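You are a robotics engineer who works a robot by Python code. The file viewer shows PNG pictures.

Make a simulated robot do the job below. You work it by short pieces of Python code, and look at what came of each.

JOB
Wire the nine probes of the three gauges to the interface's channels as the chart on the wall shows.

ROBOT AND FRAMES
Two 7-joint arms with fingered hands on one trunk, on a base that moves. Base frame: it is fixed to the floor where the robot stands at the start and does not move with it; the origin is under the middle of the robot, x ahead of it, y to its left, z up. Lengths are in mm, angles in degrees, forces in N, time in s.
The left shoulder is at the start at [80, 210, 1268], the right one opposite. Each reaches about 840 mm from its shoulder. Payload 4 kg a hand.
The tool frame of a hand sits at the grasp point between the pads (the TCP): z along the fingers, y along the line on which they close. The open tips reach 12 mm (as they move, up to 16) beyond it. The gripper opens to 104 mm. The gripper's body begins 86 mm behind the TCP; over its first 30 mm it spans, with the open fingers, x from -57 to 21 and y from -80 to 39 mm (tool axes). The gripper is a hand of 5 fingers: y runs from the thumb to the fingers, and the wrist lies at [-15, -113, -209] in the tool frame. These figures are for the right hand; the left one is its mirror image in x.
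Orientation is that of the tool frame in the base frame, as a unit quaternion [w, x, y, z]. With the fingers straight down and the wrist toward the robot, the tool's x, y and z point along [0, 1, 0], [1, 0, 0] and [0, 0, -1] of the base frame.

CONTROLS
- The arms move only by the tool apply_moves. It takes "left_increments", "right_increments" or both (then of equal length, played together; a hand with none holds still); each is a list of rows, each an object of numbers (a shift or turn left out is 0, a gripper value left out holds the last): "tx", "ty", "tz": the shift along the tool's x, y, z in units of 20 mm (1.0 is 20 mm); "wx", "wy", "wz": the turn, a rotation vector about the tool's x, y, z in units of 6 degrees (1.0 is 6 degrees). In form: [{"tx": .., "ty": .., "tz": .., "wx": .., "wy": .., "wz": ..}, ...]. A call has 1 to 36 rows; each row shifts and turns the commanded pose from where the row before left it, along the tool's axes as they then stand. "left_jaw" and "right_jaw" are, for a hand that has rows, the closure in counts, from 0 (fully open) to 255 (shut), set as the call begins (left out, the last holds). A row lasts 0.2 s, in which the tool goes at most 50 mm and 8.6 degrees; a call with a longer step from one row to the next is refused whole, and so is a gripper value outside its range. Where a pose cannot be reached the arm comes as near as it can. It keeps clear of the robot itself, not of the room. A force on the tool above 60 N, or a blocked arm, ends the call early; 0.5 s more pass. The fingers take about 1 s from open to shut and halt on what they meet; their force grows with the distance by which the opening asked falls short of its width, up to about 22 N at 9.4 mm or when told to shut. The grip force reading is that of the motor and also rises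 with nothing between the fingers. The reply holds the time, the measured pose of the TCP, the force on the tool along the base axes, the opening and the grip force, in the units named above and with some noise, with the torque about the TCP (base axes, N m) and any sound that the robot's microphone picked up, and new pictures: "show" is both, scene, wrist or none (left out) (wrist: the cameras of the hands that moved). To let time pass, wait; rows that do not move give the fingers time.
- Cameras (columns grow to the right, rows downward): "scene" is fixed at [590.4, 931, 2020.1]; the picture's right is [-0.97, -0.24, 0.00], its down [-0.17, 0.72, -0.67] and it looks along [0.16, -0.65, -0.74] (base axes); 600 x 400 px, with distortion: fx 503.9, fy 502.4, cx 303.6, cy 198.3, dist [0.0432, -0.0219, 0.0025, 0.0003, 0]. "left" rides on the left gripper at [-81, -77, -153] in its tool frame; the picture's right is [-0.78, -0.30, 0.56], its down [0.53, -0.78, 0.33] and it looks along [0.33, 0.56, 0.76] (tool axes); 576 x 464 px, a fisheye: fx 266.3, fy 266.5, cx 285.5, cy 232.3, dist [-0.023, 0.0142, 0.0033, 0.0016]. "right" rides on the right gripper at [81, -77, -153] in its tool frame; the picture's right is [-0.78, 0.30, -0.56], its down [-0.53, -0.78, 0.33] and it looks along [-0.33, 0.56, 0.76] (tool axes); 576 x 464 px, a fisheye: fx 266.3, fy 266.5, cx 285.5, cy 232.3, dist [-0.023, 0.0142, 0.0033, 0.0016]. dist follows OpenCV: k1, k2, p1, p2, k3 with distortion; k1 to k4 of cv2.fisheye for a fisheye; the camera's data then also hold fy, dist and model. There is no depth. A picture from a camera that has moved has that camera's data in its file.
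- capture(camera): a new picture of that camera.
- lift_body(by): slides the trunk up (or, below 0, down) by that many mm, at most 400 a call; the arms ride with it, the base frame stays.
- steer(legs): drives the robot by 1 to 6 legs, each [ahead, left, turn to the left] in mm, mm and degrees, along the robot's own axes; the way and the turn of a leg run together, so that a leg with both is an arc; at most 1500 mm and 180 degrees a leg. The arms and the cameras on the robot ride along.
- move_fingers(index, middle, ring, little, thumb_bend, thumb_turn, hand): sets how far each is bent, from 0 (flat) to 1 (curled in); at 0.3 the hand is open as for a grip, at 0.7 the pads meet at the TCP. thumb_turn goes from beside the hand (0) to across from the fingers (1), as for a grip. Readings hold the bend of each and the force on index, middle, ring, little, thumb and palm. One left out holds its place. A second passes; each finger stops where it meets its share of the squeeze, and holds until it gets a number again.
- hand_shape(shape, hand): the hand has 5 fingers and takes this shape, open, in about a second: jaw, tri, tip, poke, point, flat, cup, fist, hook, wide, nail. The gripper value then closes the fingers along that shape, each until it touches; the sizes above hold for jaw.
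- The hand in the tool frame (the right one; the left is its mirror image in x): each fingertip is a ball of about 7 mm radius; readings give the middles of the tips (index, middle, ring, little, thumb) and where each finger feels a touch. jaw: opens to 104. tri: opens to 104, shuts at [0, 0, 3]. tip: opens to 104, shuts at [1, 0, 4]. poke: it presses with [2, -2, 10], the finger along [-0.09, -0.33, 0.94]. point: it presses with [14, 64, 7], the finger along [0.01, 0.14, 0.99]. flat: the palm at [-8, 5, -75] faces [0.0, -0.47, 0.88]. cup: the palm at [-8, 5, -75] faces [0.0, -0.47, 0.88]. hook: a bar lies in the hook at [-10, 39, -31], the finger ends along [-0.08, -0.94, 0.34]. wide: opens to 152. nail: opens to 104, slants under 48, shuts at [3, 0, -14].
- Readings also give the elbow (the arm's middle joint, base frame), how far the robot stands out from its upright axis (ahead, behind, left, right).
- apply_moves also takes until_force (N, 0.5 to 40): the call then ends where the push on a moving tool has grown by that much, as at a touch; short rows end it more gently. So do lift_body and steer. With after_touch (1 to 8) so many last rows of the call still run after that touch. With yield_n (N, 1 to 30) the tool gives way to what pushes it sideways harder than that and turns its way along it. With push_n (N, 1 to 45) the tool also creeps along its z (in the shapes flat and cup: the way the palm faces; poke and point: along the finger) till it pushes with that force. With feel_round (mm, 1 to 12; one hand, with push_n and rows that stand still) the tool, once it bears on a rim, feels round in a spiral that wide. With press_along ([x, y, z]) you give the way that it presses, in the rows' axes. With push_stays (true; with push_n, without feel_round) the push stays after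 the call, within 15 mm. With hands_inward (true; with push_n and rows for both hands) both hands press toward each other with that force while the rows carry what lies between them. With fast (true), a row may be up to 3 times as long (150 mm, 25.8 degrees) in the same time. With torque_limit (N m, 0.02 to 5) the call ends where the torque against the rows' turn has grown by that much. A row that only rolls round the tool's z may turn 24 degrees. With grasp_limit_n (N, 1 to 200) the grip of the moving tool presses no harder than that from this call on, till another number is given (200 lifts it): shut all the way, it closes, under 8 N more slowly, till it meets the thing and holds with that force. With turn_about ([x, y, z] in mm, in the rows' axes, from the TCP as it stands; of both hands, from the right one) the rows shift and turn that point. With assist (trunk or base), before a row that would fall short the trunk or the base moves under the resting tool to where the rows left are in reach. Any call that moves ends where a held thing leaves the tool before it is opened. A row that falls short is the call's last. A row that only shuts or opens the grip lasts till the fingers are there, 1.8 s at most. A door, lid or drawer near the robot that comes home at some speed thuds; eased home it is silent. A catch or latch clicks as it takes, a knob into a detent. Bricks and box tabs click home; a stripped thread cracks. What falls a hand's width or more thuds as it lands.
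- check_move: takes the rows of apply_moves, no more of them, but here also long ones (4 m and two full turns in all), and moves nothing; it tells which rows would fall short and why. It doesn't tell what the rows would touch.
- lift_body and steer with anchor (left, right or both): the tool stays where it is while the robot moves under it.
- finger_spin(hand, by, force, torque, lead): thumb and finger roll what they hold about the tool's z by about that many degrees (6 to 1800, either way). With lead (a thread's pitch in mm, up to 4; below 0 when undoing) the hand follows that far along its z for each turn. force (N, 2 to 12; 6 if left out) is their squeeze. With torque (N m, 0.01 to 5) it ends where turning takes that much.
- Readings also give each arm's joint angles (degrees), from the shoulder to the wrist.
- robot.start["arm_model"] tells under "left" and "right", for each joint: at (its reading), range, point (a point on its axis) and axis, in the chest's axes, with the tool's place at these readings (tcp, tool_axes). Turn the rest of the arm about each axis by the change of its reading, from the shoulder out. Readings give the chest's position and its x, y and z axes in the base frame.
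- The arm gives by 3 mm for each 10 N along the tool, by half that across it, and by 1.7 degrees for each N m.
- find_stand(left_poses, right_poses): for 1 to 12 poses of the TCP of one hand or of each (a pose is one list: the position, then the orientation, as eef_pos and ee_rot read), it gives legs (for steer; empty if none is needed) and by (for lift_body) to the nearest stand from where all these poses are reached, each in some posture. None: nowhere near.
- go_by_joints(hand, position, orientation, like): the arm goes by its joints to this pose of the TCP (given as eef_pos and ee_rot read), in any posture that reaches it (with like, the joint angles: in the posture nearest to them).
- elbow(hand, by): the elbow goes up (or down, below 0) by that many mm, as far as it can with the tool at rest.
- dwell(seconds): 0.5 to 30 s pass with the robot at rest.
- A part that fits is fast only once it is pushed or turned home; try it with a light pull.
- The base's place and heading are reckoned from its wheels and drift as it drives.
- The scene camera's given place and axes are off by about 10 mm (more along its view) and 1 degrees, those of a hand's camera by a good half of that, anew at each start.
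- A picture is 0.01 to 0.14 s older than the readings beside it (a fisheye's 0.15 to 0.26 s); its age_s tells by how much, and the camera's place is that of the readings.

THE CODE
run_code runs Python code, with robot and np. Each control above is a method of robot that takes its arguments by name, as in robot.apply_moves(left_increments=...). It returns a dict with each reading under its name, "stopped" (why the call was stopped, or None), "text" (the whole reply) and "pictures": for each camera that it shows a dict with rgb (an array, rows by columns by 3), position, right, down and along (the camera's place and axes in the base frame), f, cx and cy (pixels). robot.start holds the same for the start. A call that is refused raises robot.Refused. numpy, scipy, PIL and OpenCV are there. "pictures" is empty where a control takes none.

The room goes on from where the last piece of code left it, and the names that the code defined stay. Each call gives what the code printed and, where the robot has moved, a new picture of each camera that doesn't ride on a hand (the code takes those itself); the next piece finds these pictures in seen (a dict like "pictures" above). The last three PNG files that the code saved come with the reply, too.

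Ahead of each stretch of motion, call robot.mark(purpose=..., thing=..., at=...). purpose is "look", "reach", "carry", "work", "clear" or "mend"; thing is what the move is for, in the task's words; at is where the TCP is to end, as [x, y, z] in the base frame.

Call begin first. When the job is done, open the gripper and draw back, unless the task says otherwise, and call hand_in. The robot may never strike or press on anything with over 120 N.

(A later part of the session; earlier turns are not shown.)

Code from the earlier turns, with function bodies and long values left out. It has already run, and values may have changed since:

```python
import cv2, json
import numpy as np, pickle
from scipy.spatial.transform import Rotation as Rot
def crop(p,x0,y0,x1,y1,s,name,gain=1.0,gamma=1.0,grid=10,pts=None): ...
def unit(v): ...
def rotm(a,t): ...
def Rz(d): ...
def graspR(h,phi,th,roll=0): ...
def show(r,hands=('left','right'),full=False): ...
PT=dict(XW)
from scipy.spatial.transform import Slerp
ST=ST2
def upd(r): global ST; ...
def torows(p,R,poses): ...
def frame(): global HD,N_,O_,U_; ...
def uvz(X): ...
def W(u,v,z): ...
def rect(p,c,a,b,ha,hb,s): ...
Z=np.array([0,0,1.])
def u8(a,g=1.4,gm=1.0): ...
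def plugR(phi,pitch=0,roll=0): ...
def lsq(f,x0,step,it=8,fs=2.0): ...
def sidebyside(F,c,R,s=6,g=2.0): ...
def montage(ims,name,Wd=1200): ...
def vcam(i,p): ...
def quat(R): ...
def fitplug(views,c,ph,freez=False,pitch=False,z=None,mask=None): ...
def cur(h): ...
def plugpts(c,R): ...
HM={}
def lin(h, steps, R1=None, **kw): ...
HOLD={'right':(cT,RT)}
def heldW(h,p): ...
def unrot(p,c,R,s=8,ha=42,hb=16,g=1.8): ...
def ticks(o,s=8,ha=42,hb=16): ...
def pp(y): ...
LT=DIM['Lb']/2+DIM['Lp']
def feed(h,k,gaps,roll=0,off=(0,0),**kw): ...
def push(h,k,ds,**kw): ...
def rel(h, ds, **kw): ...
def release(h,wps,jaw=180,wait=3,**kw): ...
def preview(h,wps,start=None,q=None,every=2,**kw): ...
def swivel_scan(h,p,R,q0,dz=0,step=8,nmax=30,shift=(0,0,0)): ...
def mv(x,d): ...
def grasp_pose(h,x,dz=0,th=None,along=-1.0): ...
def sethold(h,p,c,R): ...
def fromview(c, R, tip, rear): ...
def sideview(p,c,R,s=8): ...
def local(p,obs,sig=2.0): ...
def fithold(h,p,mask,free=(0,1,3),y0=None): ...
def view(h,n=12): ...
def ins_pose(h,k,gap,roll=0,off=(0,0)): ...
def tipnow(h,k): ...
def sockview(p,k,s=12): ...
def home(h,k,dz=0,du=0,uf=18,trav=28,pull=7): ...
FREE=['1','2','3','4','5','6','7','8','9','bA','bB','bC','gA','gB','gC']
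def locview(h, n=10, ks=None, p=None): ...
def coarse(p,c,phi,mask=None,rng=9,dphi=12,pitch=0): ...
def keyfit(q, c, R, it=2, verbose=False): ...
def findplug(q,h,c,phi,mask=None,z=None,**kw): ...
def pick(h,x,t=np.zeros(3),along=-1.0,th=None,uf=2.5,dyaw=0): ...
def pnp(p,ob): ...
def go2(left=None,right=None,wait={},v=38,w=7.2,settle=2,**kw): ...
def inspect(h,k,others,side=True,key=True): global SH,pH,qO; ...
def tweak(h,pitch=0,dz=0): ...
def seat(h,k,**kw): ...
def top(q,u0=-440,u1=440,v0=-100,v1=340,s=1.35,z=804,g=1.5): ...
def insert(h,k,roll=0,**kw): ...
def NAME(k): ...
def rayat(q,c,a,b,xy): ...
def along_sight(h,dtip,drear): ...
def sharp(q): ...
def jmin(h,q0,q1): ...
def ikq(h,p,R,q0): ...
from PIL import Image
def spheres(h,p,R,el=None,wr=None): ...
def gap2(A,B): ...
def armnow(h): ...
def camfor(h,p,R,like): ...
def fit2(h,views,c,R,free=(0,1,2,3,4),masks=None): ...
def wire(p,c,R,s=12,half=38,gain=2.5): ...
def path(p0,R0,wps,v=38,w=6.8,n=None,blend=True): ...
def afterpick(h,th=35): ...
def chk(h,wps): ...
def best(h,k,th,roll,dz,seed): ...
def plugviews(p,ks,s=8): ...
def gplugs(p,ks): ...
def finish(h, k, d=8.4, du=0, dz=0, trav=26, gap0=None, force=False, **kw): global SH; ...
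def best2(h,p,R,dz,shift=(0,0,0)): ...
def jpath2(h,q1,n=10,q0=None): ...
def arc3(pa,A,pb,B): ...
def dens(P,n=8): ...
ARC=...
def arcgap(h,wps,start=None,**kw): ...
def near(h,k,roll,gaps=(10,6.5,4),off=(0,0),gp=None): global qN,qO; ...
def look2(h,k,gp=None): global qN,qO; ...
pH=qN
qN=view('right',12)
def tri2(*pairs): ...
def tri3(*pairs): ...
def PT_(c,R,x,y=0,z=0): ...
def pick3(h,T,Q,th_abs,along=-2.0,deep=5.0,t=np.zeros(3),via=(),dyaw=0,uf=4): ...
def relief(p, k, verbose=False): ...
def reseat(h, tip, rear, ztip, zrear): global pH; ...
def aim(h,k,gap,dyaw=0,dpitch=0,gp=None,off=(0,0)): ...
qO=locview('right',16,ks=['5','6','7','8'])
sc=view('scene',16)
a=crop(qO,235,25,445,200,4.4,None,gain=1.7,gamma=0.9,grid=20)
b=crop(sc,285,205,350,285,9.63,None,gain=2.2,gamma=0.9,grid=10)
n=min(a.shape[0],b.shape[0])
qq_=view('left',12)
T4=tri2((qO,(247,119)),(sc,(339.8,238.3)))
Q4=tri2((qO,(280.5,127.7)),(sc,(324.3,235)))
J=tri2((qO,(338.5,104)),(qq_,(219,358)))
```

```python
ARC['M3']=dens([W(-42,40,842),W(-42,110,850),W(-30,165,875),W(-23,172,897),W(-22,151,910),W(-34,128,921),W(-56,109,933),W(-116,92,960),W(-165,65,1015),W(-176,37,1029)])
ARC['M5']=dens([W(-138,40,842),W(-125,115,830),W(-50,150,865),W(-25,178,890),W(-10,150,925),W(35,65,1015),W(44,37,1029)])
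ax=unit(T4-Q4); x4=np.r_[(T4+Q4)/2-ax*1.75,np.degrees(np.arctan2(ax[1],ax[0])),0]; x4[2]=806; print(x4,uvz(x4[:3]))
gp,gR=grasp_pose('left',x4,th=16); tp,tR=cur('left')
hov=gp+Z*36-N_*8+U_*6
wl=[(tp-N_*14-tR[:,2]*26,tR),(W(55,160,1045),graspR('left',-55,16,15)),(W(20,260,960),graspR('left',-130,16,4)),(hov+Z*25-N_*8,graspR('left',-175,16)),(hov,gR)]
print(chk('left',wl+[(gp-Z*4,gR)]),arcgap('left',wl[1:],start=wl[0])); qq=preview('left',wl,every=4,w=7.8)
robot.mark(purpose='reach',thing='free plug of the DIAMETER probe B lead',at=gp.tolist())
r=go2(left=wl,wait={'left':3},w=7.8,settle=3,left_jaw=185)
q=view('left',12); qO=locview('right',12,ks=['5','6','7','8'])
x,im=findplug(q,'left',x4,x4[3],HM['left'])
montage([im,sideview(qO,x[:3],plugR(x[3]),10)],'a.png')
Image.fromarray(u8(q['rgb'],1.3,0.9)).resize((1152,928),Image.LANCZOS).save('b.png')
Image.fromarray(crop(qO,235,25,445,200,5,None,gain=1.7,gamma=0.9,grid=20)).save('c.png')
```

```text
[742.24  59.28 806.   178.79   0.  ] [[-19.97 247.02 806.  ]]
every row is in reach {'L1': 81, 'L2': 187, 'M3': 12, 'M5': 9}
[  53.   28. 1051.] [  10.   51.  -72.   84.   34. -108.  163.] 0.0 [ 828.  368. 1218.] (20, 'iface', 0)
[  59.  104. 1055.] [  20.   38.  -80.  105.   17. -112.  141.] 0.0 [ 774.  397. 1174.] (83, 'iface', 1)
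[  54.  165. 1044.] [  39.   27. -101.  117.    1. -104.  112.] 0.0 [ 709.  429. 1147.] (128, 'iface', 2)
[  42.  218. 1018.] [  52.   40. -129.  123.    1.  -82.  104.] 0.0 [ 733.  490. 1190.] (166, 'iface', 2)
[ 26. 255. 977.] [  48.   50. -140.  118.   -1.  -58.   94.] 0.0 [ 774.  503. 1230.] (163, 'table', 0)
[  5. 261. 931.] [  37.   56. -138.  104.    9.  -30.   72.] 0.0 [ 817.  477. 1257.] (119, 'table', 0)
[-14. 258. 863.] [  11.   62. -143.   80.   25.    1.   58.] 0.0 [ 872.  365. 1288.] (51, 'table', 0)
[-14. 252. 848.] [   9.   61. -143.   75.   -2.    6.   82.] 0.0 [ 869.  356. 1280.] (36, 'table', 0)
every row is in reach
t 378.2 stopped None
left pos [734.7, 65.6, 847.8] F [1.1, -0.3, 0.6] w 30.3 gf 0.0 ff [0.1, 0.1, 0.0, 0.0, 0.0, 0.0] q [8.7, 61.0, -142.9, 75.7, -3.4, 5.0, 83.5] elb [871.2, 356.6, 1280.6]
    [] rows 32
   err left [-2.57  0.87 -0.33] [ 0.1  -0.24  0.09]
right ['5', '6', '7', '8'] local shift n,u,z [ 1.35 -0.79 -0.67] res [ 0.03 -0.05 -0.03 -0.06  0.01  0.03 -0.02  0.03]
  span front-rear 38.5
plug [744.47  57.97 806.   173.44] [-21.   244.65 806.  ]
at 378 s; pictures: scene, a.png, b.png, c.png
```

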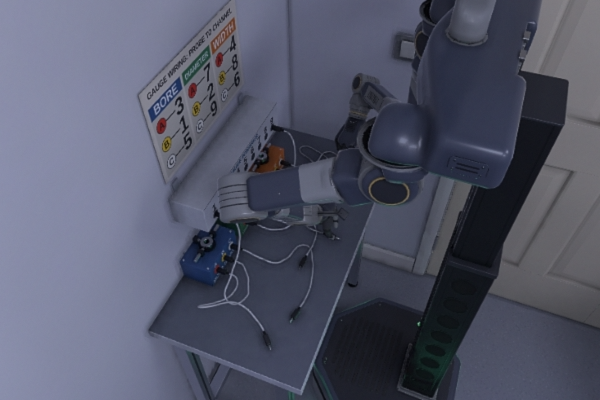

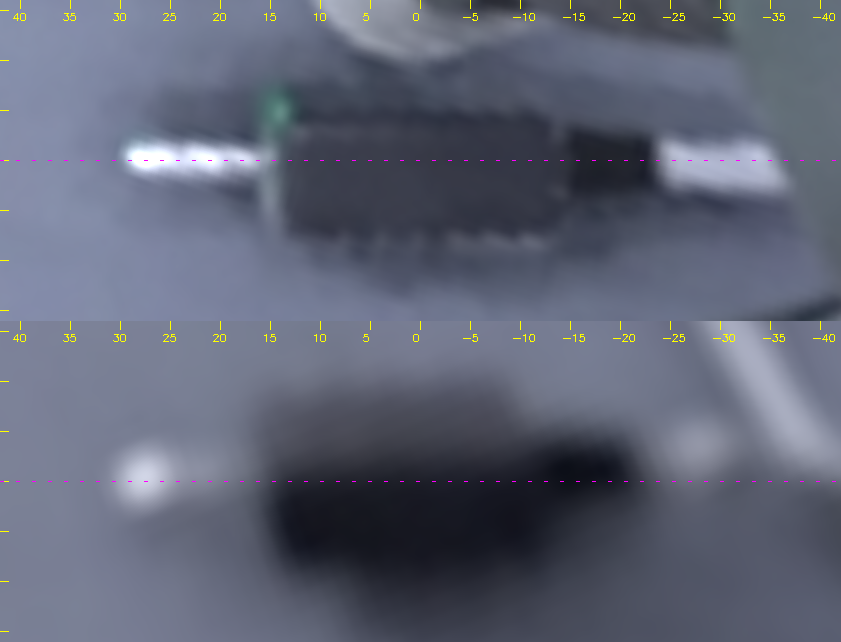

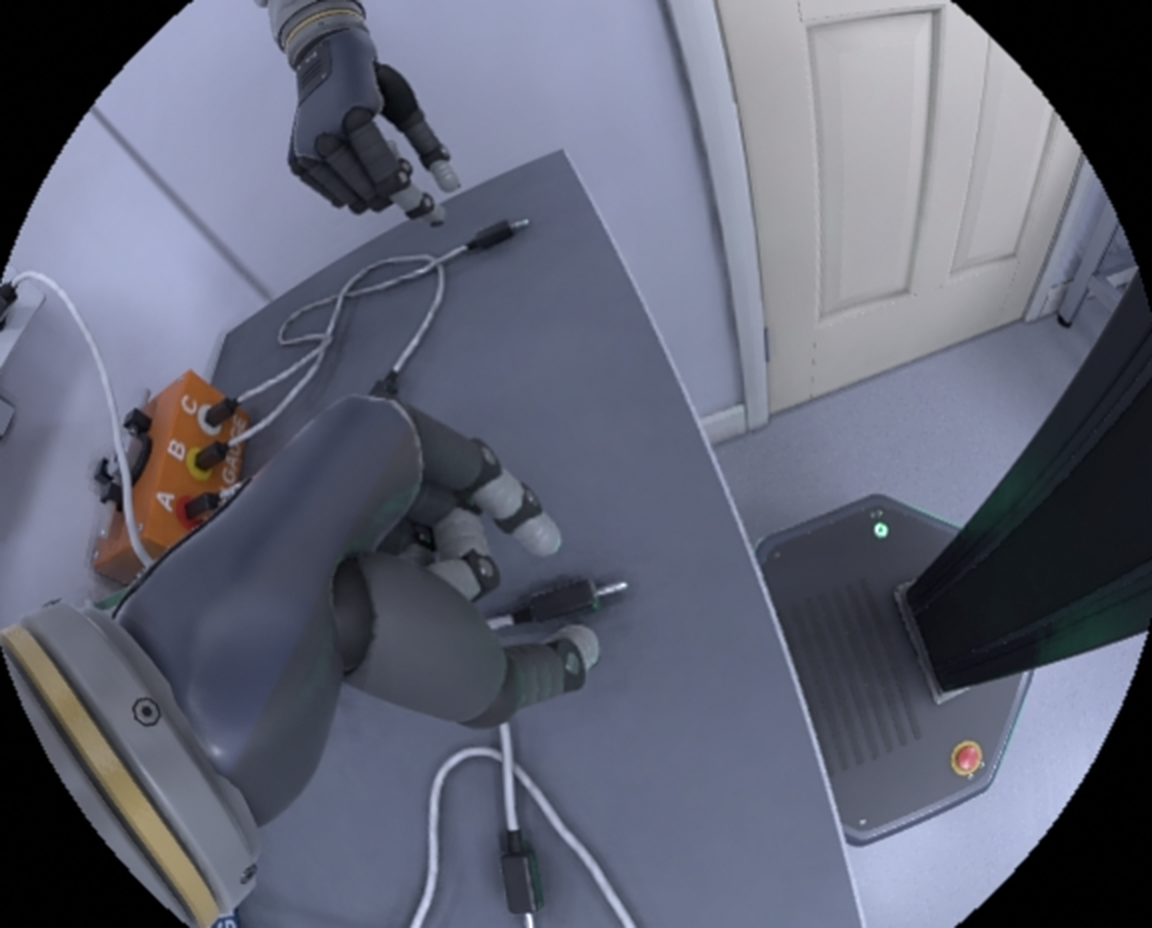

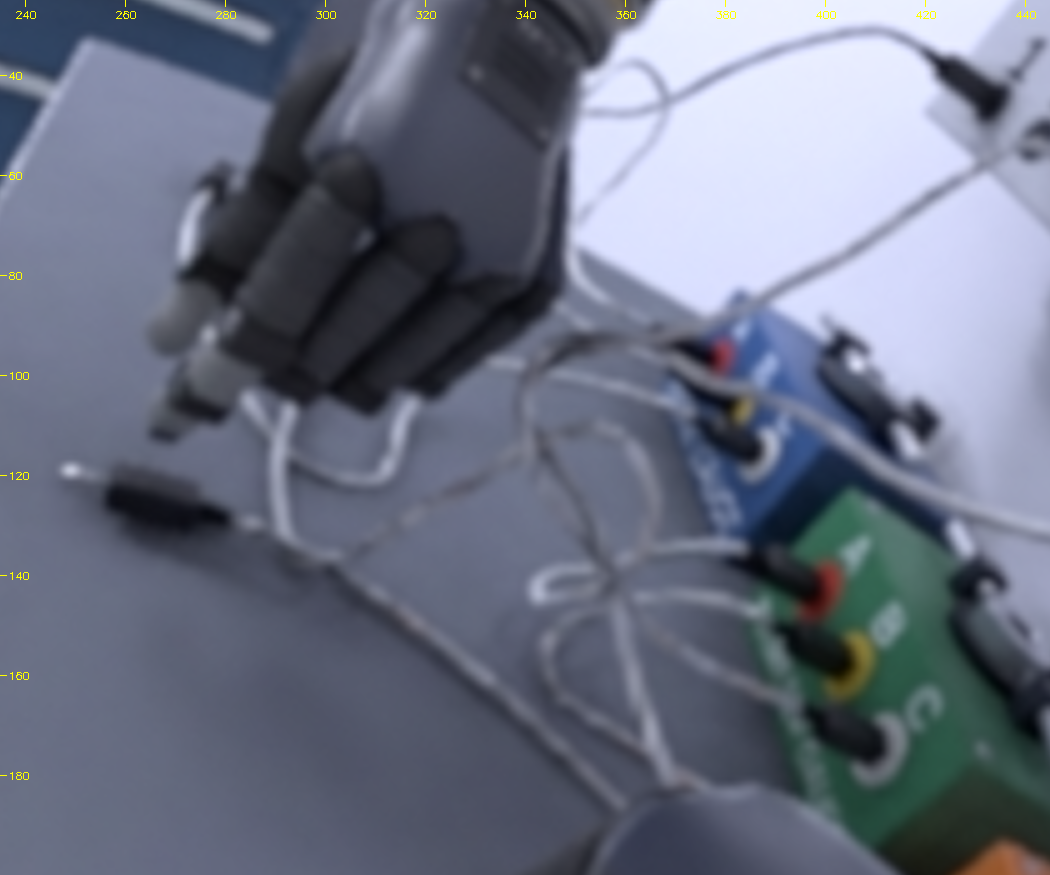

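```python
x[:3]+=plugR(x[3])[:,0]*0.8
r=pick('left',x,np.zeros(3),th=16,along=-1.5)
if r is not None:
    im=afterpick('left',16); print(ST['left_fingertips']); montage([im],'a.png')
    SH=np.zeros(3); tp,tR=cur('left'); th=16; roll=16; pe,Re=ins_pose('left','2',16,roll)
    w5=[(tp+Z*14-N_*25,tR),(W(-5,385,842),graspR('left',-180,th)),(W(65,340,925),graspR('left',-135,th,5)),(W(115,185,1018),graspR('left',-55,th,roll-2)),(pe,Re)]
    print(chk('left',w5+[ins_pose('left','2',-24,roll)]),len(path(tp,tR,w5,w=7.6,v=34)),arcgap('left',w5[1:]+[ins_pose('left','2',-18,roll)],start=w5[0])); qq=preview('left',w5,every=3,w=7.8)
```

```text
t 381.4 stopped stopped in row 11 (left hand): the force on the tool changed by as much as was asked; the commanded pose now lies on the row's line, as far along as the tool got
left pos [746.7, 56.5, 812.4] F [0.8, 0.3, 0.1] w 30.6 gf 0.1 ff [0.0, 0.0, 0.0, 0.1, 1.2, 0.0] q [2.6, 56.3, -141.3, 61.5, -4.0, 15.2, 81.5] elb [859.3, 331.5, 1258.9]
   tcp [746.7   57.51 812.77] last aim [746.6   57.22 807.12]
   touch height over aim 0.6495991391216194
t 384.3 stopped None
left pos [746.6, 56.1, 812.5] F [-0.9, 1.2, 2.6] w 2.4 gf 17.8 ff [18.0, 0.0, 0.0, 0.1, 19.3, 0.1] q [2.8, 56.4, -141.3, 61.5, -4.0, 15.3, 81.5] elb [859.0, 327.7, 1258.3]
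   touch [[-1.0, 5.5, 5.9], None, None, None, [0.0, -7.4, 3.5]] tcp [747.12  57.69 813.34]
hold [-0.17 -0.02  7.05] [-0.95 -0.17  0.27]
[[-2.8, 9.7, 4.8], [9.2, -3.4, -58.2], [24.7, -5.5, -64.8], [36.5, -5.3, -70.7], [-0.7, -11.8, 3.0]]
left hand would fall short: row 4, 5, 6 (row 4: the arm would meet the robot's body; short by 150.0 mm and 64.0 degrees; another posture of the arm reaches the last pose; with assist the robot looks for a place from which the rows are in reach) 30 {'L1': 17, 'L2': 180, 'M3': 36, 'M5': 31}
[-21. 257. 823.] [   4.   57. -142.   66.   -5.   12.   82.] 0.0 [ 859.  335. 1264.] (11, 'table', 0)
[-11. 376. 839.] [  25.   44. -145.   86.   18.  -12.   41.] 0.0 [ 805.  414. 1208.] (45, 'table', 0)
[ -1. 385. 845.] [  25.   45. -145.   89.   23.  -10.   38.] 35.4 [ 808.  416. 1213.] (55, 'table', 0)
[ 11. 382. 856.] [  39.   45. -145.   96.   14.  -15.   43.] 63.2 [ 784.  464. 1213.] (59, 'table', 0)
[ 25. 376. 871.] [  59.   36. -145.  104.  162.   26. -137.] 184.8 [ 707.  492. 1179.] (67, 'table', 0)
[ 39. 367. 888.] [  40.   49. -145.  117.  125.   13.  -57.] 271.0 [ 792.  475. 1229.] (78, 'table', 0)
[ 52. 356. 904.] [  66.   49. -145.   96.  -98.   21.  162.] 75.4 [ 713.  545. 1228.] (92, 'table', 0)
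[ 62. 345. 919.] [  82.   48. -145.  100. -105.   29.  163.] 79.5 [ 648.  565. 1222.] (106, 'table', 0)
[ 68. 334. 931.] [  92.   47. -145.  104. -110.   33.  166.] 82.8 [ 606.  567. 1219.] (117, 'table', 0)
[ 74. 322. 942.] [  97.   48. -145.  106. -112.   33.  170.] 86.2 [ 589.  571. 1223.] (128, 'table', 0)
[ 80. 310. 953.] [ 103.   48. -145.  107. -111.   34.  170.] 92.2 [ 562.  570. 1225.] (139, 'table', 0)
[ 86. 296. 964.] [ 105.   50. -145.  108. -108.   31.  170.] 101.0 [ 555.  574. 1231.] (150, 'table', 0)
[ 92. 281. 975.] [ 105.   52. -145.  108. -104.   26.  170.] 111.7 [ 554.  581. 1241.] (160, 'table', 0)
[ 97. 266. 985.] [ 105.   55. -145.  108.  -98.   21.  170.] 122.3 [ 553.  587. 1251.] (170, 'table', 0)
[101. 250. 994.] [ 105.   53. -145.  108.  -92.   25.  170.] 138.9 [ 553.  584. 1246.] (179, 'table', 0)
[ 106.  233. 1002.] [  39.  -54.  -20.  126. -162.   49.  169.] 43.6 [ 377.  211. 1250.] (184, 'iface', 2)
[ 109.  216. 1009.] [  49.  -58.  -23.  126. -162.   47.  166.] 51.6 [ 396.  167. 1267.] (171, 'iface', 2)
[ 113.  199. 1014.] [  58.  -62.  -25.  125. -162.   45.  163.] 59.8 [ 420.  131. 1284.] (158, 'iface', 2)
[ 115.  182. 1019.] [  85.  -64.  -32.  126. -162.   59.  146.] 87.0 [ 526.   69. 1295.] (146, 'iface', 2)
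[ 118.  165. 1022.] [  84.  -64.  -32.  124. -162.   52.  152.] 89.7 [ 524.   70. 1295.] (134, 'iface', 1)
[ 120.  147. 1026.] [  66.  -64.  -30.  120. -162.   30.  170.] 91.7 [ 444.  106. 1295.] (121, 'iface', 1)
[ 123.  129. 1029.] [  72.  -64.  -32.  117. -162.   27.  170.] 102.5 [ 469.   91. 1295.] (107, 'iface', 1)
[ 125.  110. 1031.] [  77.  -64.  -34.  113. -162.   22.  170.] 114.6 [ 490.   82. 1294.] (93, 'iface', 1)
[ 128.   91. 1034.] [  81.  -64.  -37.  108. -162.   14.  170.] 127.3 [ 508.   75. 1294.] (79, 'iface', 1)
[ 130.   71. 1035.] [  86.  -64.  -40.  101. -162.    3.  170.] 139.7 [ 528.   69. 1293.] (62, 'iface', 0)
[ 132.   54. 1036.] [  90.  -64.  -44.   93. -160.  -11.  170.] 147.1 [ 549.   65. 1292.] (47, 'iface', 0)
[ 134.   45. 1036.] [104. -63. -84.  89. -85. -73.  95.] 0.0 [ 609.   67. 1278.] (37, 'iface', 8)
left hand would fall short: row 5, 6, 7, 8, 9, 10, 11 (row 5: joint 3 at its end (1 is at the shoulder); short by 5.0 mm and 1.0 degrees; another posture of the arm reaches the last pose; with assist the robot looks for a place from which the rows are in reach)
at 386 s; pictures: scene, a.png
```

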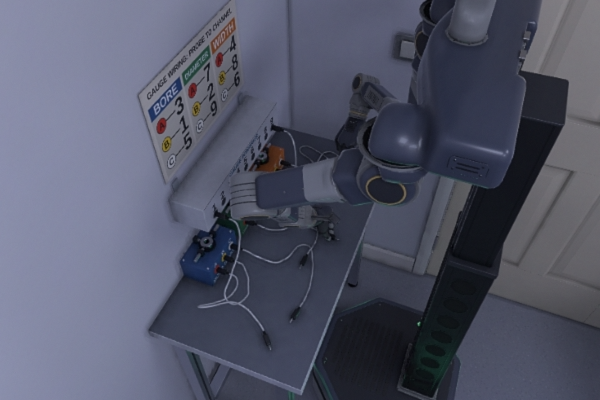

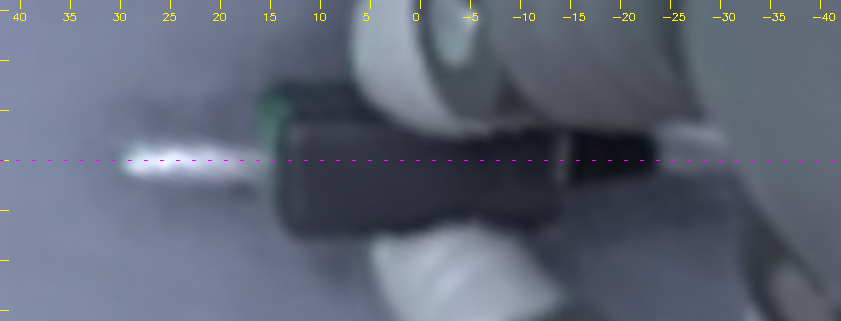

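```python
def chkfine(h,wps,extra=(),**kw):
    p0,R0=cur(h); Ps=path(p0,R0,wps,**kw)+list(extra)
    return len(Ps),robot.check_move(**{h+'_increments':torows(p0,R0,Ps)})['text'].split('\n')[0][:160]
cands={}
for u1,v1,ph1,u2,v2,ph2 in ((-70,370,-170,-40,320,-125),(-50,360,-160,-10,300,-110),(-40,370,-150,0,310,-105),(-100,365,-165,-60,320,-120)):
    w=[(tp+Z*14-N_*25,tR),(W(u1,v1,845),graspR('left',ph1,th,3)),(W(u2,v2,930),graspR('left',ph2,th,8)),(W(80,170,1018),graspR('left',-48,th,roll)),(pe,Re)]
    cands[u1]=w; print(u1,chkfine('left',w,[ins_pose('left','2',-24,roll)],w=7.6,v=34))
```

```text
-70 (30, 'every row is in reach')
-50 (29, 'every row is in reach')
-40 (29, 'every row is in reach')
-100 (30, 'every row is in reach')
at 386 s; pictures: scene
```

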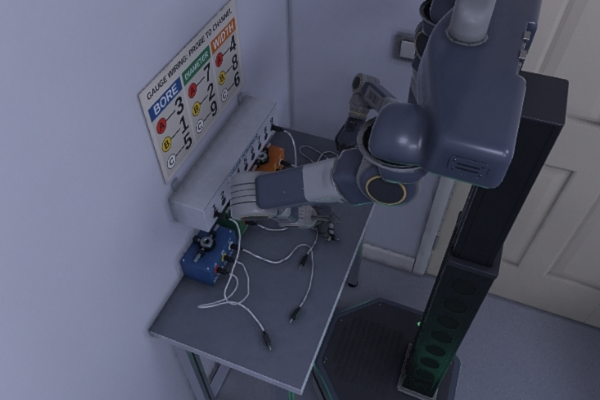

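```python
w5=cands[-70]; print(arcgap('left',w5[1:],start=w5[0])); qq=preview('left',w5,every=4,w=7.6,v=34)
robot.mark(purpose='carry',thing='DIAMETER probe B lead to '+NAME('2'),at=pe.tolist())
r=go2(left=w5,w=7.6,v=34,settle=3)
def insp(h,k,others,gp):
    inspect(h,k,others); print({x:tuple(map(float,relief(pH,x))) for x in gp},ST[h+'_fingertips'][0],ST[h+'_fingertips'][4])
    a=np.array(Image.open('a.png')); montage([a,gplugs(pH,gp)],'a.png')
    Image.fromarray(u8(qO['rgb'],1.5,0.85)).resize((1152,928),Image.LANCZOS).save('c.png')
insp('left','2',['2','3'],['bB','bC','gA'])
```

```text
{'L1': 18, 'L2': 187, 'M3': 35, 'M5': 30}
[-20. 255. 822.] [   4.   57. -142.   66.   -5.   13.   82.] 0.0 [ 859.  336. 1263.] (10, 'table', 0)
[-70. 370. 845.] [   6.   44. -135.   84.    2.  -24.   77.] 0.0 [ 818.  344. 1207.] (43, 'table', 0)
[-54. 343. 900.] [  29.   36. -137.  100.   -3.  -49.   83.] 0.0 [ 766.  419. 1177.] (87, 'table', 0)
[-24. 298. 950.] [  38.   35. -137.  111.   -6.  -71.  101.] 0.0 [ 747.  443. 1173.] (136, 'table', 0)
[ 26. 242. 989.] [  47.   35. -132.  118.   -3.  -86.  115.] 0.0 [ 728.  465. 1173.] (174, 'table', 0)
[  75.  178. 1016.] [  53.   26. -115.  117.   -2. -101.  119.] 0.0 [ 684.  451. 1147.] (142, 'iface', 2)
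[ 110.  109. 1030.] [   2.   10.  -40.  106.  -19. -111.  113.] 0.0 [ 638.  346. 1114.] (92, 'iface', 1)
[ 134.   45. 1036.] [ -47.   25.   27.   89.  -37. -111.  115.] 0.0 [ 656.  242. 1132.] (37, 'iface', 8)
every row is in reach
t 392.7 stopped None
left pos [962.1, 186.2, 1033.0] F [0.0, 0.1, -0.7] w 2.4 gf 9.7 ff [11.7, 0.0, 0.0, 0.0, 11.8, 0.0] q [20.0, 44.7, -75.4, 89.2, 24.6, -115.4, 159.7] elb [791.2, 402.5, 1193.8]
    [] rows 32
   err left [ 0.6  -1.16 -2.96] [-0.14  0.18 -0.17]
[] hold change [ 2.02 -0.46  0.   -6.19  0.    0.  ]
  span front-rear 37.8
   key-vs-model [-0.9  -1.55 -0.  ] 6.4
hold [-2.   -0.82  7.57] [-0.92 -0.28  0.26]
tip [-4.43 13.44 -2.1 ]
right ['2', '3', '5', '6', '7', '8'] local shift n,u,z [ 1.83 -0.07 -0.39] res [-0.17 -0.11  0.12  0.    0.02  0.02 -0.03 -0.    0.01  0.04  0.01 -0.  ]
{'bB': (-1.0, -0.9), 'bC': (0.2, -1.0), 'gA': (-0.8, -0.8)} [-3.1, 9.9, 5.2] [2.7, -12.2, 2.8]
at 393 s; pictures: scene, a.png, c.png
```

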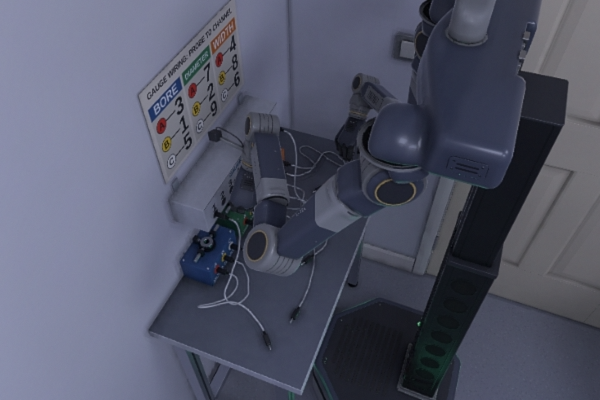

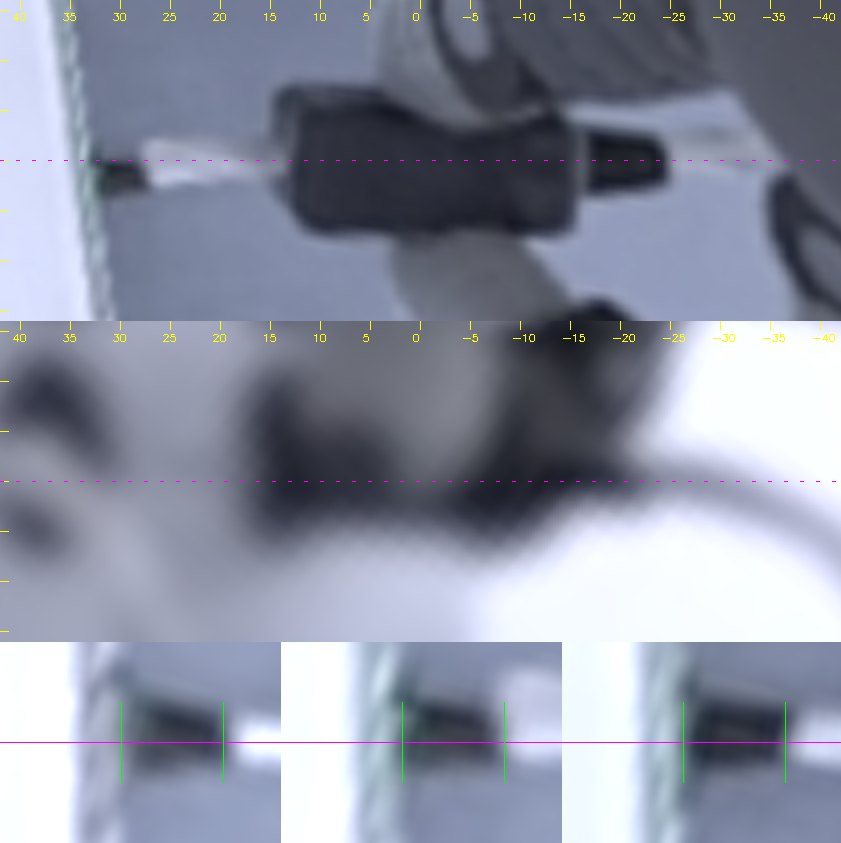

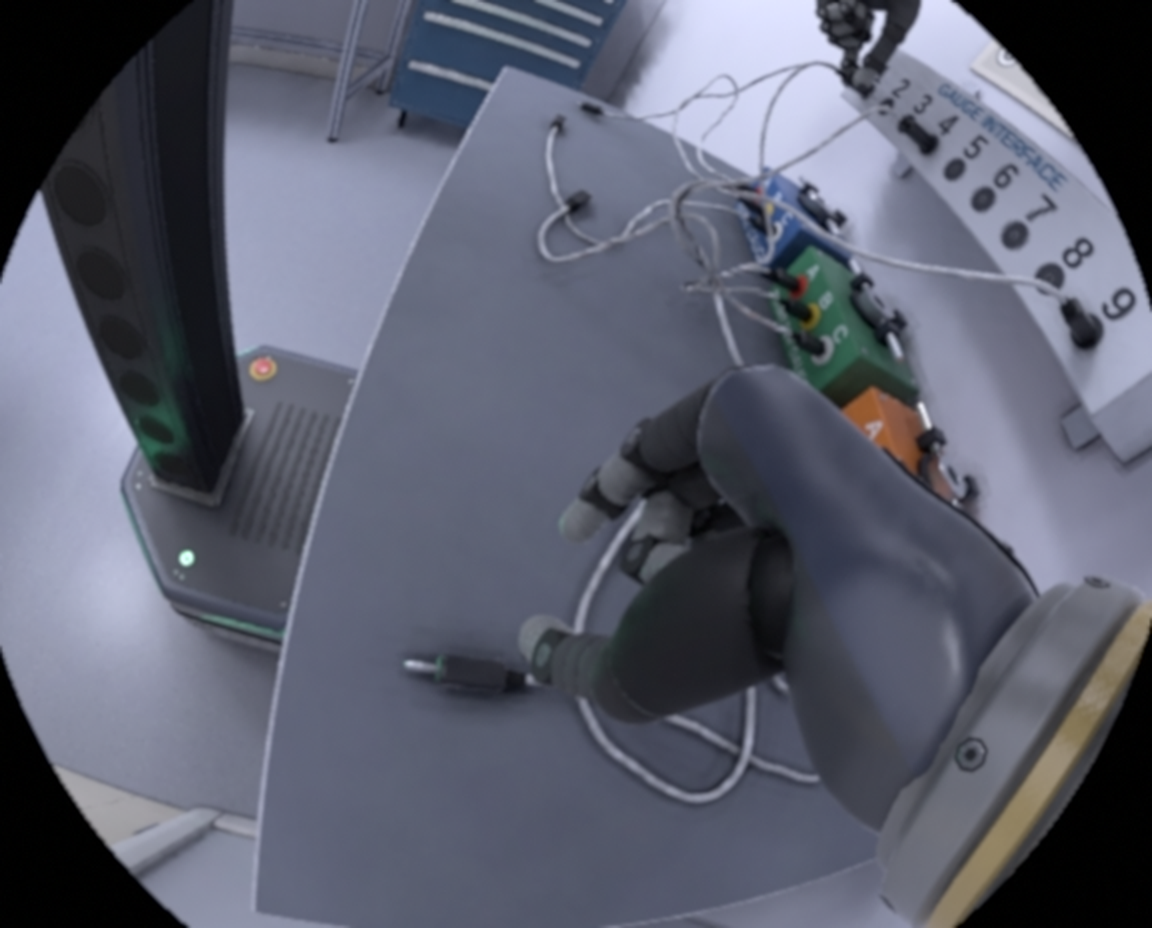

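```python
qO=locview('right',48,ks=['3','5','6','7','8']); c,R=heldW('left',pH['src']); Ry=plugR(np.degrees(np.arctan2(R[1,0],R[0,0])))
def sharpside(qO,c,Ry,lo=None,hi=None,s=10):
    p=dict(qO); g=qO['rgb']; p['rgb']=g+1.5*(g-cv2.GaussianBlur(g,(0,0),1.3))
    I=rect(p,c,-Ry[:,0],-Ry[:,2],42,16,s).mean(2); m=np.median(I[60:260,130:230]); lo=lo or m*0.7; hi=hi or m*1.2
    return ticks(np.repeat((np.clip((I-lo)/(hi-lo),0,1)*255).astype(np.uint8)[...,None],3,2).copy(),s)
montage([sharpside(qO,c-SH,Ry),sideview(qO,c-SH,Ry,10)],'a.png'); print(R[:,0],uvz(c))
```

```text
right ['3', '5', '6', '7', '8'] local shift n,u,z [ 1.39 -0.43 -0.4 ] res [ 0.05 -0.05 -0.03 -0.03 -0.06 -0.03  0.    0.04  0.02  0.02]
[ 0.97 -0.23  0.03] [[ 130.54   40.17 1026.4 ]]
at 393 s; pictures: a.png
```

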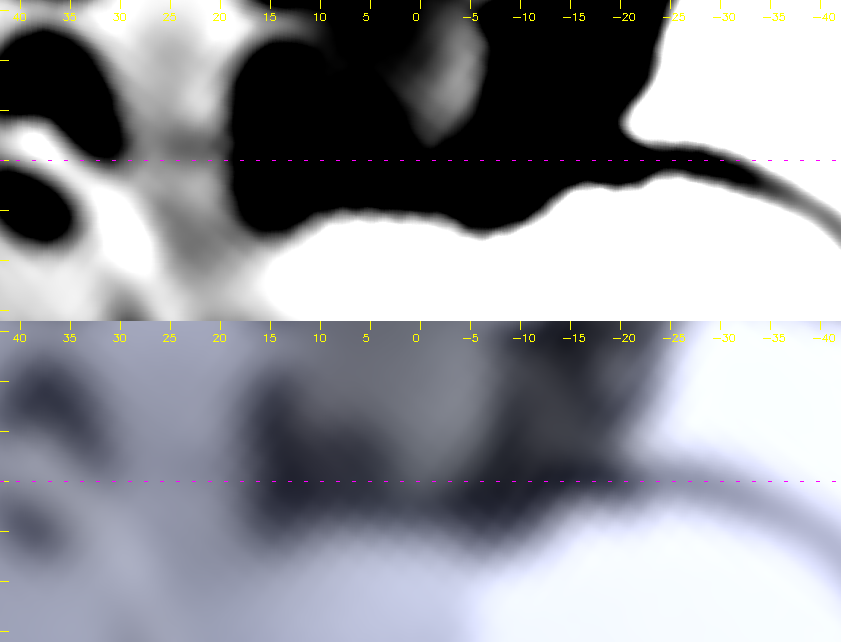

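```python
def aim(h,k,gap,dyaw=0,dpitch=0,droll=0,gp=None,off=(0,0)):
    p,Rt=cur(h); cT,RT=HOLD[h]; tv=cT+RT[:,0]*LT; R1=rotm(N_,np.radians(droll)*(1 if h=='right' else -1))@Rz(dyaw)@rotm(U_,np.radians(-dpitch))@Rt; t1=PT[k]+SH-N_*gap+off[0]*U_+off[1]*Z; t0=p+Rt@tv
    sl=Slerp([0,1],Rot.from_matrix(np.array([Rt,R1]))); poses=[]
    for a in ((0.3,0.7,1,1,1) if np.linalg.norm(t1-t0)>6 else (0.5,1,1,1)): Ri=sl(a).as_matrix(); poses.append((t0+(t1-t0)*a-Ri@tv,Ri))
    t=chk(h,poses+[(poses[-1][0]+N_*(gap+24),R1)])
    if not t.startswith('every'): raise RuntimeError(t)
    r=upd(robot.apply_moves(**{h+'_increments':torows(p,Rt,poses)})); show(r,[h]); print('tip',tipnow(h,k),r[h+'_fingertips'][0],r[h+'_fingertips'][4]); look2(h,k,gp)
def look2(h,k,gp=None):
    global qN,qO
    qN=view(h,16); c,R=heldW(h,qN['src']); qO=locview('left' if h=='right' else 'right',32,ks=[x for x in FREE if x!=k] if len(FREE)>2 else FREE)
    ims=[ticks(unrot(qN,c,R,s=10,g=2.5),10),sideview(qO,c-SH,plugR(HD),10),sharpside(qO,c-SH,plugR(HD))]
    if gp: ims.append(gplugs(qN,gp)); print({x:tuple(map(float,relief(qN,x))) for x in gp})
    montage(ims,'a.png')
qN=pH; reseat('left',(27.5,0.4),(-24.7,0),1.4,0.0); SH=-N_*0.5-U_*0.6-Z*0.5; print(tipnow('left','2'))
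robot.mark(purpose='work',thing='push the plug into socket '+NAME('2'),at=(cur('left')[0]+N_*28).tolist())
aim('left','2',5.5,droll=3,gp=['bB','bC','gA'],off=(0,-1))
```

```text
hold [-2.05 -0.81  6.88] [-0.93 -0.27  0.26]
axis n,u,z [ 0.99 -0.1   0.03]
[-3.45 13.05 -0.96]
t 394.0 stopped None
left pos [970.3, 188.2, 1032.8] F [-0.2, -0.2, -0.2] w 1.2 gf 9.5 ff [11.0, 0.0, 0.0, 0.0, 11.0, 0.1] q [22.3, 44.4, -74.3, 89.4, 25.3, -113.0, 157.5] elb [792.5, 409.1, 1193.4]
tip [ 0.5   4.2  -0.12] [-1.4, 9.7, 4.4] [-0.9, -11.9, 3.8]
right ['3', '5', '6', '7', '8'] local shift n,u,z [ 1.22 -0.37 -0.35] res [ 0.03 -0.01 -0.02 -0.04 -0.05 -0.04  0.01  0.02  0.02  0.04]
{'bB': (-3.0, 0.0), 'bC': (3.0, -5.4), 'gA': (-3.2, -1.4)}
at 394 s; pictures: scene, a.png
```

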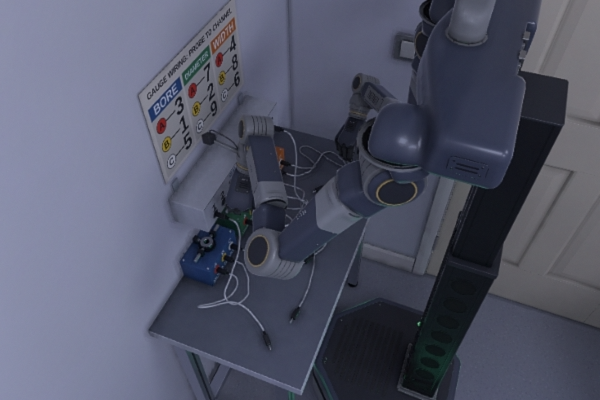

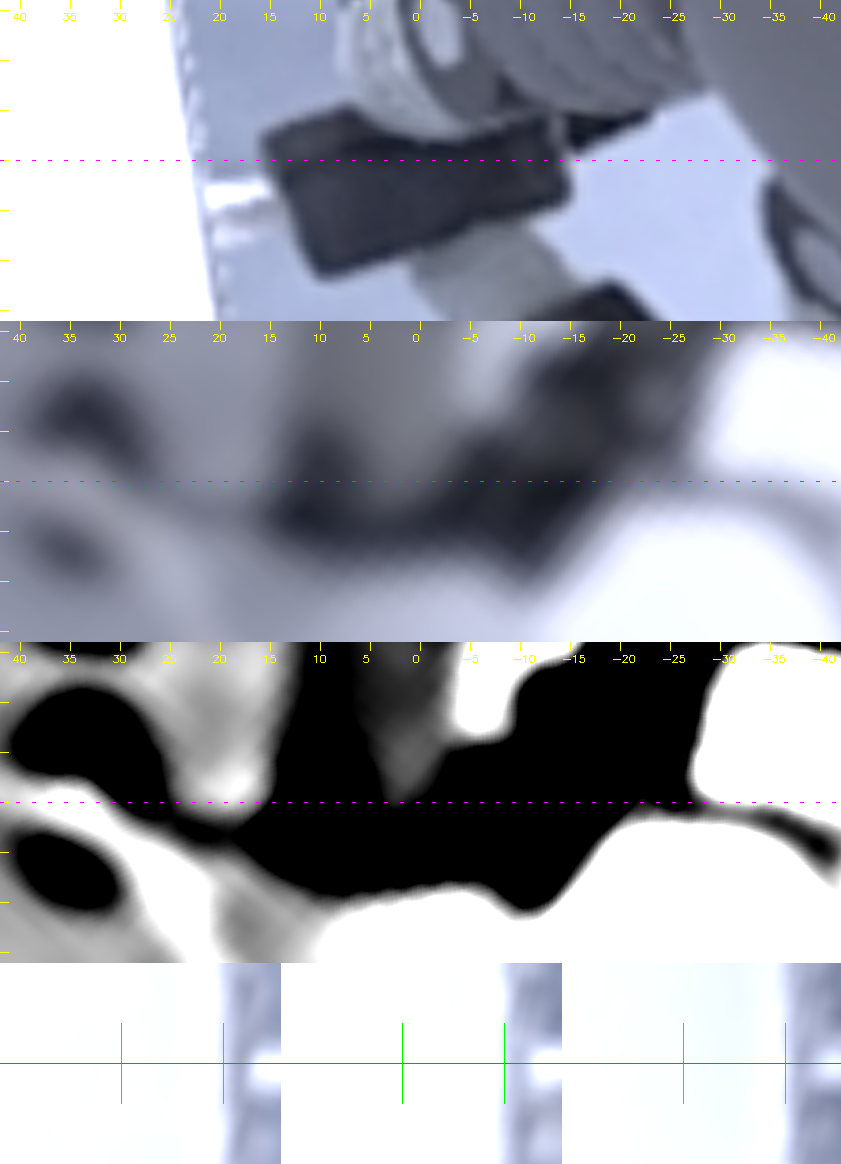

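```python
c,R=heldW('left',qN['src']); m=HM['leftC']|(qN['rgb'].mean(2)>150)
c1,R1_=fithold('left',qN,m,y0=[-0.5,1,0,15,0,0])
montage([ticks(unrot(qN,c1,R1_,s=10,g=2.0),10),wire(qN,c1,R1_,10,42,gain=1.8)[:,:841]],'a.png')
print(R.T@(c1+R1_[:,0]*LT-c),R.T@(c1-R1_[:,0]*23.5-c))
```

```text
hold change [ 1.59  0.2   0.   15.99  0.    0.  ]
[27.55  7.64 -0.  ] [-21.    -6.27   0.  ]
at 394 s; pictures: a.png
```

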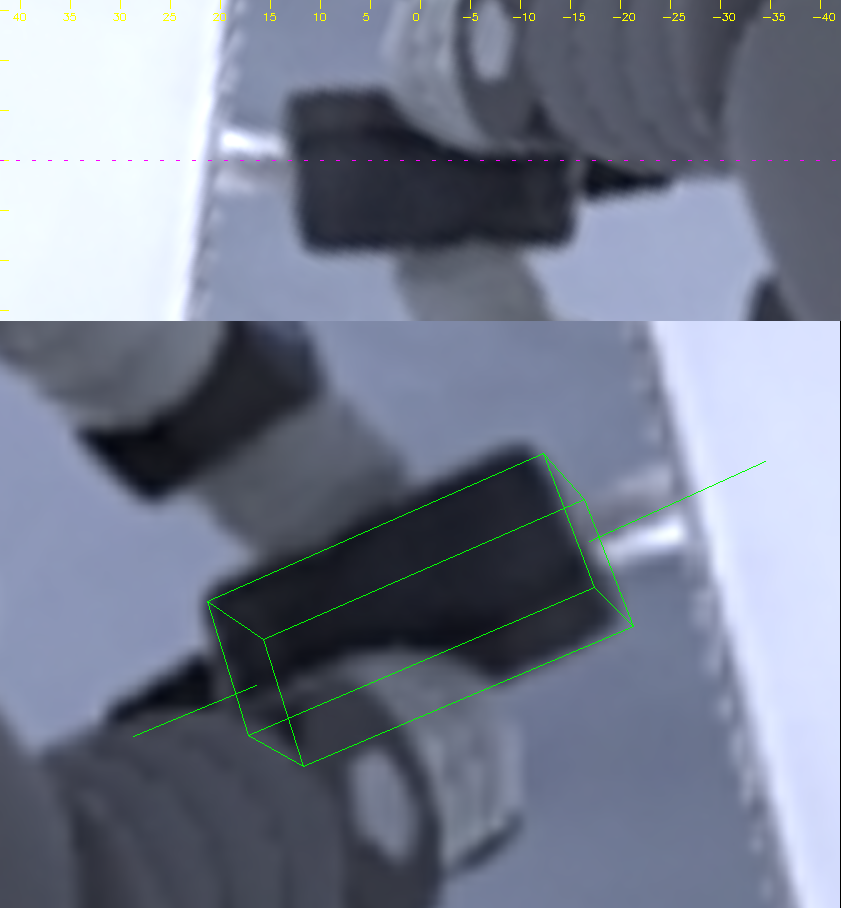

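```python
reseat('left',(26.5,8.8),(-22,-5.7),-3.5,-0.5); print(tipnow('left','2'))
aim('left','2',5.5,dyaw=-10,dpitch=2,gp=['bB','bC','gA'])
```

```text
hold [-2.13  0.64  8.45] [-0.96  0.01  0.27]
axis n,u,z [ 0.98  0.18 -0.06]
[ 8.83  4.3  -4.44]
t 395.4 stopped None
left pos [969.8, 184.3, 1036.7] F [0.1, 1.4, 0.9] w 1.5 gf 9.9 ff [12.2, 0.1, 0.0, 0.0, 12.1, 0.1] q [26.3, 44.2, -78.5, 93.8, 23.5, -109.3, 149.8] elb [786.0, 424.2, 1190.0]
tip [-0.69  4.63 -0.03] [-1.4, 9.7, 4.4] [1.4, -11.9, 3.4]
right ['3', '5', '6', '7', '8'] local shift n,u,z [ 1.2  -0.41 -0.3 ] res [ 0.04 -0.01 -0.03 -0.05 -0.04 -0.04 -0.01  0.04  0.02  0.02]
{'bB': (0.2, -0.3), 'bC': (1.2, 1.2), 'gA': (0.2, -0.7)}
at 396 s; pictures: scene, a.png
```

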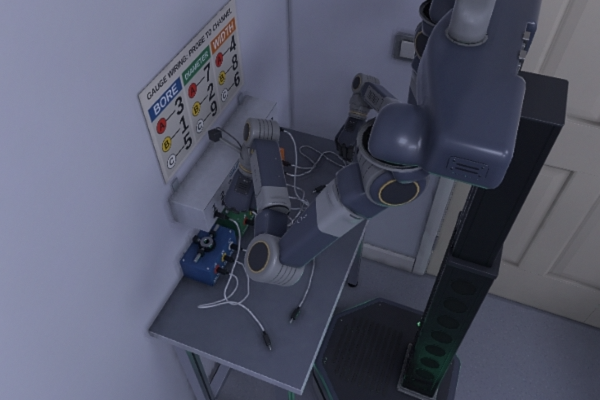

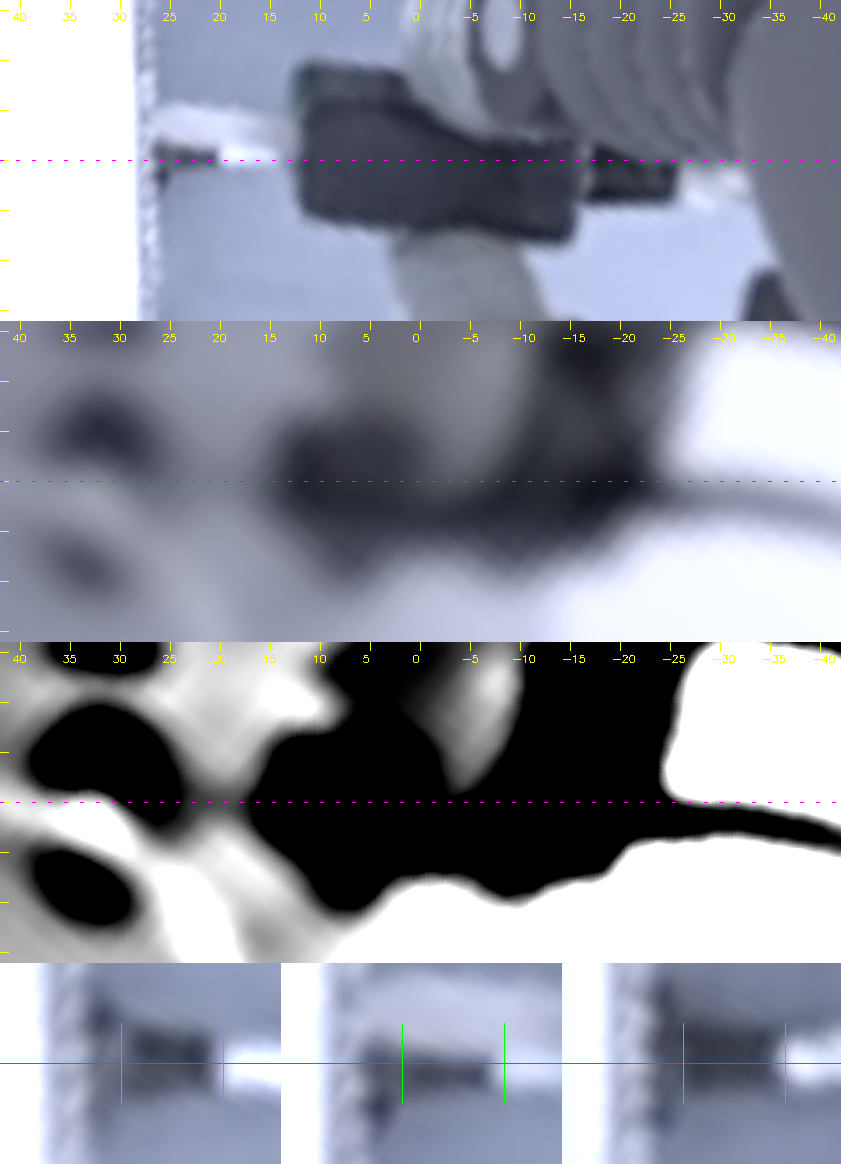

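```python
reseat('left',(26.3,-3.9),(-25.5,1.9),0.2,-1.8); SH=N_*0.3+U_*0.1-Z*0.5; print(tipnow('left','2'))
p,Rt=cur('left'); d=-np.array(tipnow('left','2')); 
r=rel('left',[(0,d[0]*0.4,d[2]*0.5),(0,d[0]*0.3,d[2]*0.5),(0,0,0),(0,0,0),(0,0,0),(0,0,0)],grasp_limit_n=8)
print(r['left_fingertips'][0],r['left_fingertips'][4],tipnow('left','2')); look2('left','2',['bB','bC','gA'])
```

```text
hold [-0.22  0.26  9.05] [-0.96 -0.11  0.24]
axis n,u,z [ 0.99 -0.1   0.04]
[-4.87  7.33  0.89]
t 397.3 stopped None
left pos [969.1, 188.7, 1035.0] F [-0.2, -0.9, 1.3] w 0.9 gf 3.5 ff [6.0, 0.0, 0.0, 0.1, 5.9, 0.0] q [27.1, 43.9, -78.8, 94.2, 23.3, -109.3, 149.5] elb [783.6, 427.1, 1192.0]
   F n,u,z [-0.09 -0.92  1.3 ] tcp [ 135.48   36.98 1036.56] []
[-1.4, 9.7, 4.4] [2.3, -13.0, 3.3] [-2.07  8.12  0.52]
right ['3', '5', '6', '7', '8'] local shift n,u,z [ 1.21 -0.42 -0.3 ] res [ 0.05 -0.02 -0.03 -0.05 -0.05 -0.03 -0.01  0.04  0.03  0.02]
{'bB': (-0.2, -0.0), 'bC': (0.8, 1.3), 'gA': (-0.0, -0.6)}
at 397 s; pictures: scene, a.png
```

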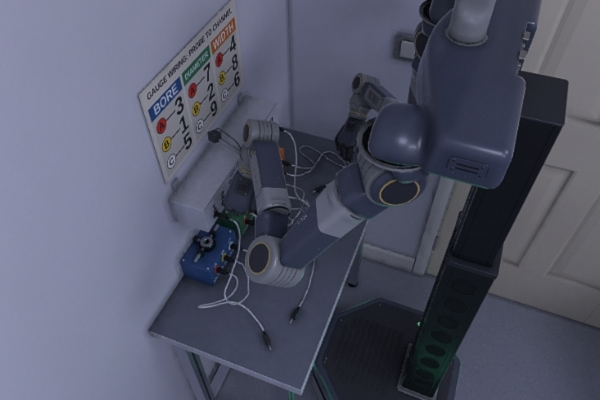

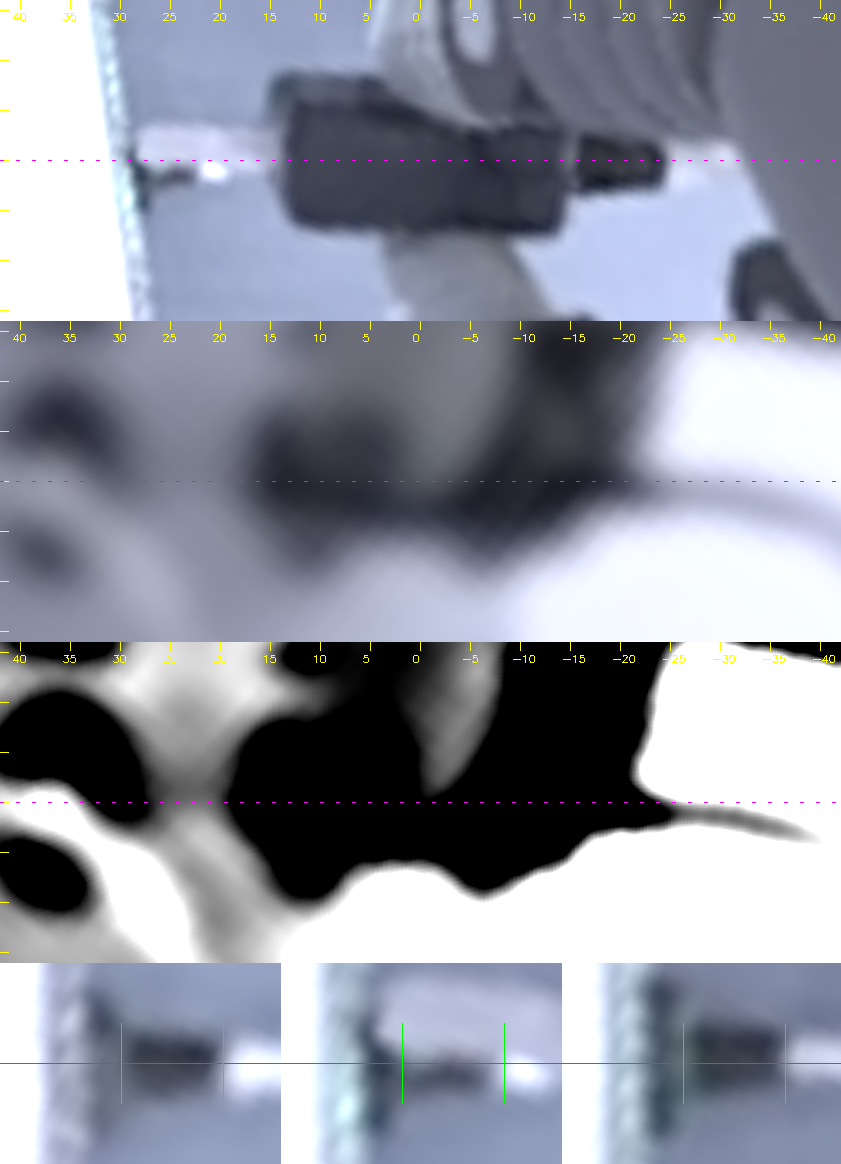

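```python
reseat('left',(28,-1.6),(-24.3,0.4),1.1,-1.2); SH=U_*0.3-Z*0.1; print(tipnow('left','2'))
aim('left','2',4.0,dyaw=3,gp=['bB','bC','gA'])
```

```text
hold [-0.14 -0.17  9.32] [-0.96 -0.14  0.24]
axis n,u,z [ 0.99 -0.14  0.04]
[-3.74  7.95  0.16]
t 398.3 stopped None
left pos [972.6, 190.2, 1034.3] F [0.4, 0.3, 0.2] w 1.0 gf 4.1 ff [5.9, 0.1, 0.0, 0.0, 5.8, 0.0] q [26.0, 43.9, -77.4, 92.8, 23.2, -109.9, 151.2] elb [787.1, 421.9, 1187.7]
tip [-0.15  4.5  -0.62] [-1.4, 9.7, 4.4] [2.3, -13.0, 3.3]
right ['3', '5', '6', '7', '8'] local shift n,u,z [ 1.23 -0.32 -0.22] res [ 0.04 -0.01 -0.03 -0.06 -0.05 -0.03  0.    0.03  0.02  0.04]
{'bB': (-0.5, -0.8), 'bC': (3.0, 4.3), 'gA': (-0.2, -0.9)}
at 398 s; pictures: scene, a.png
```

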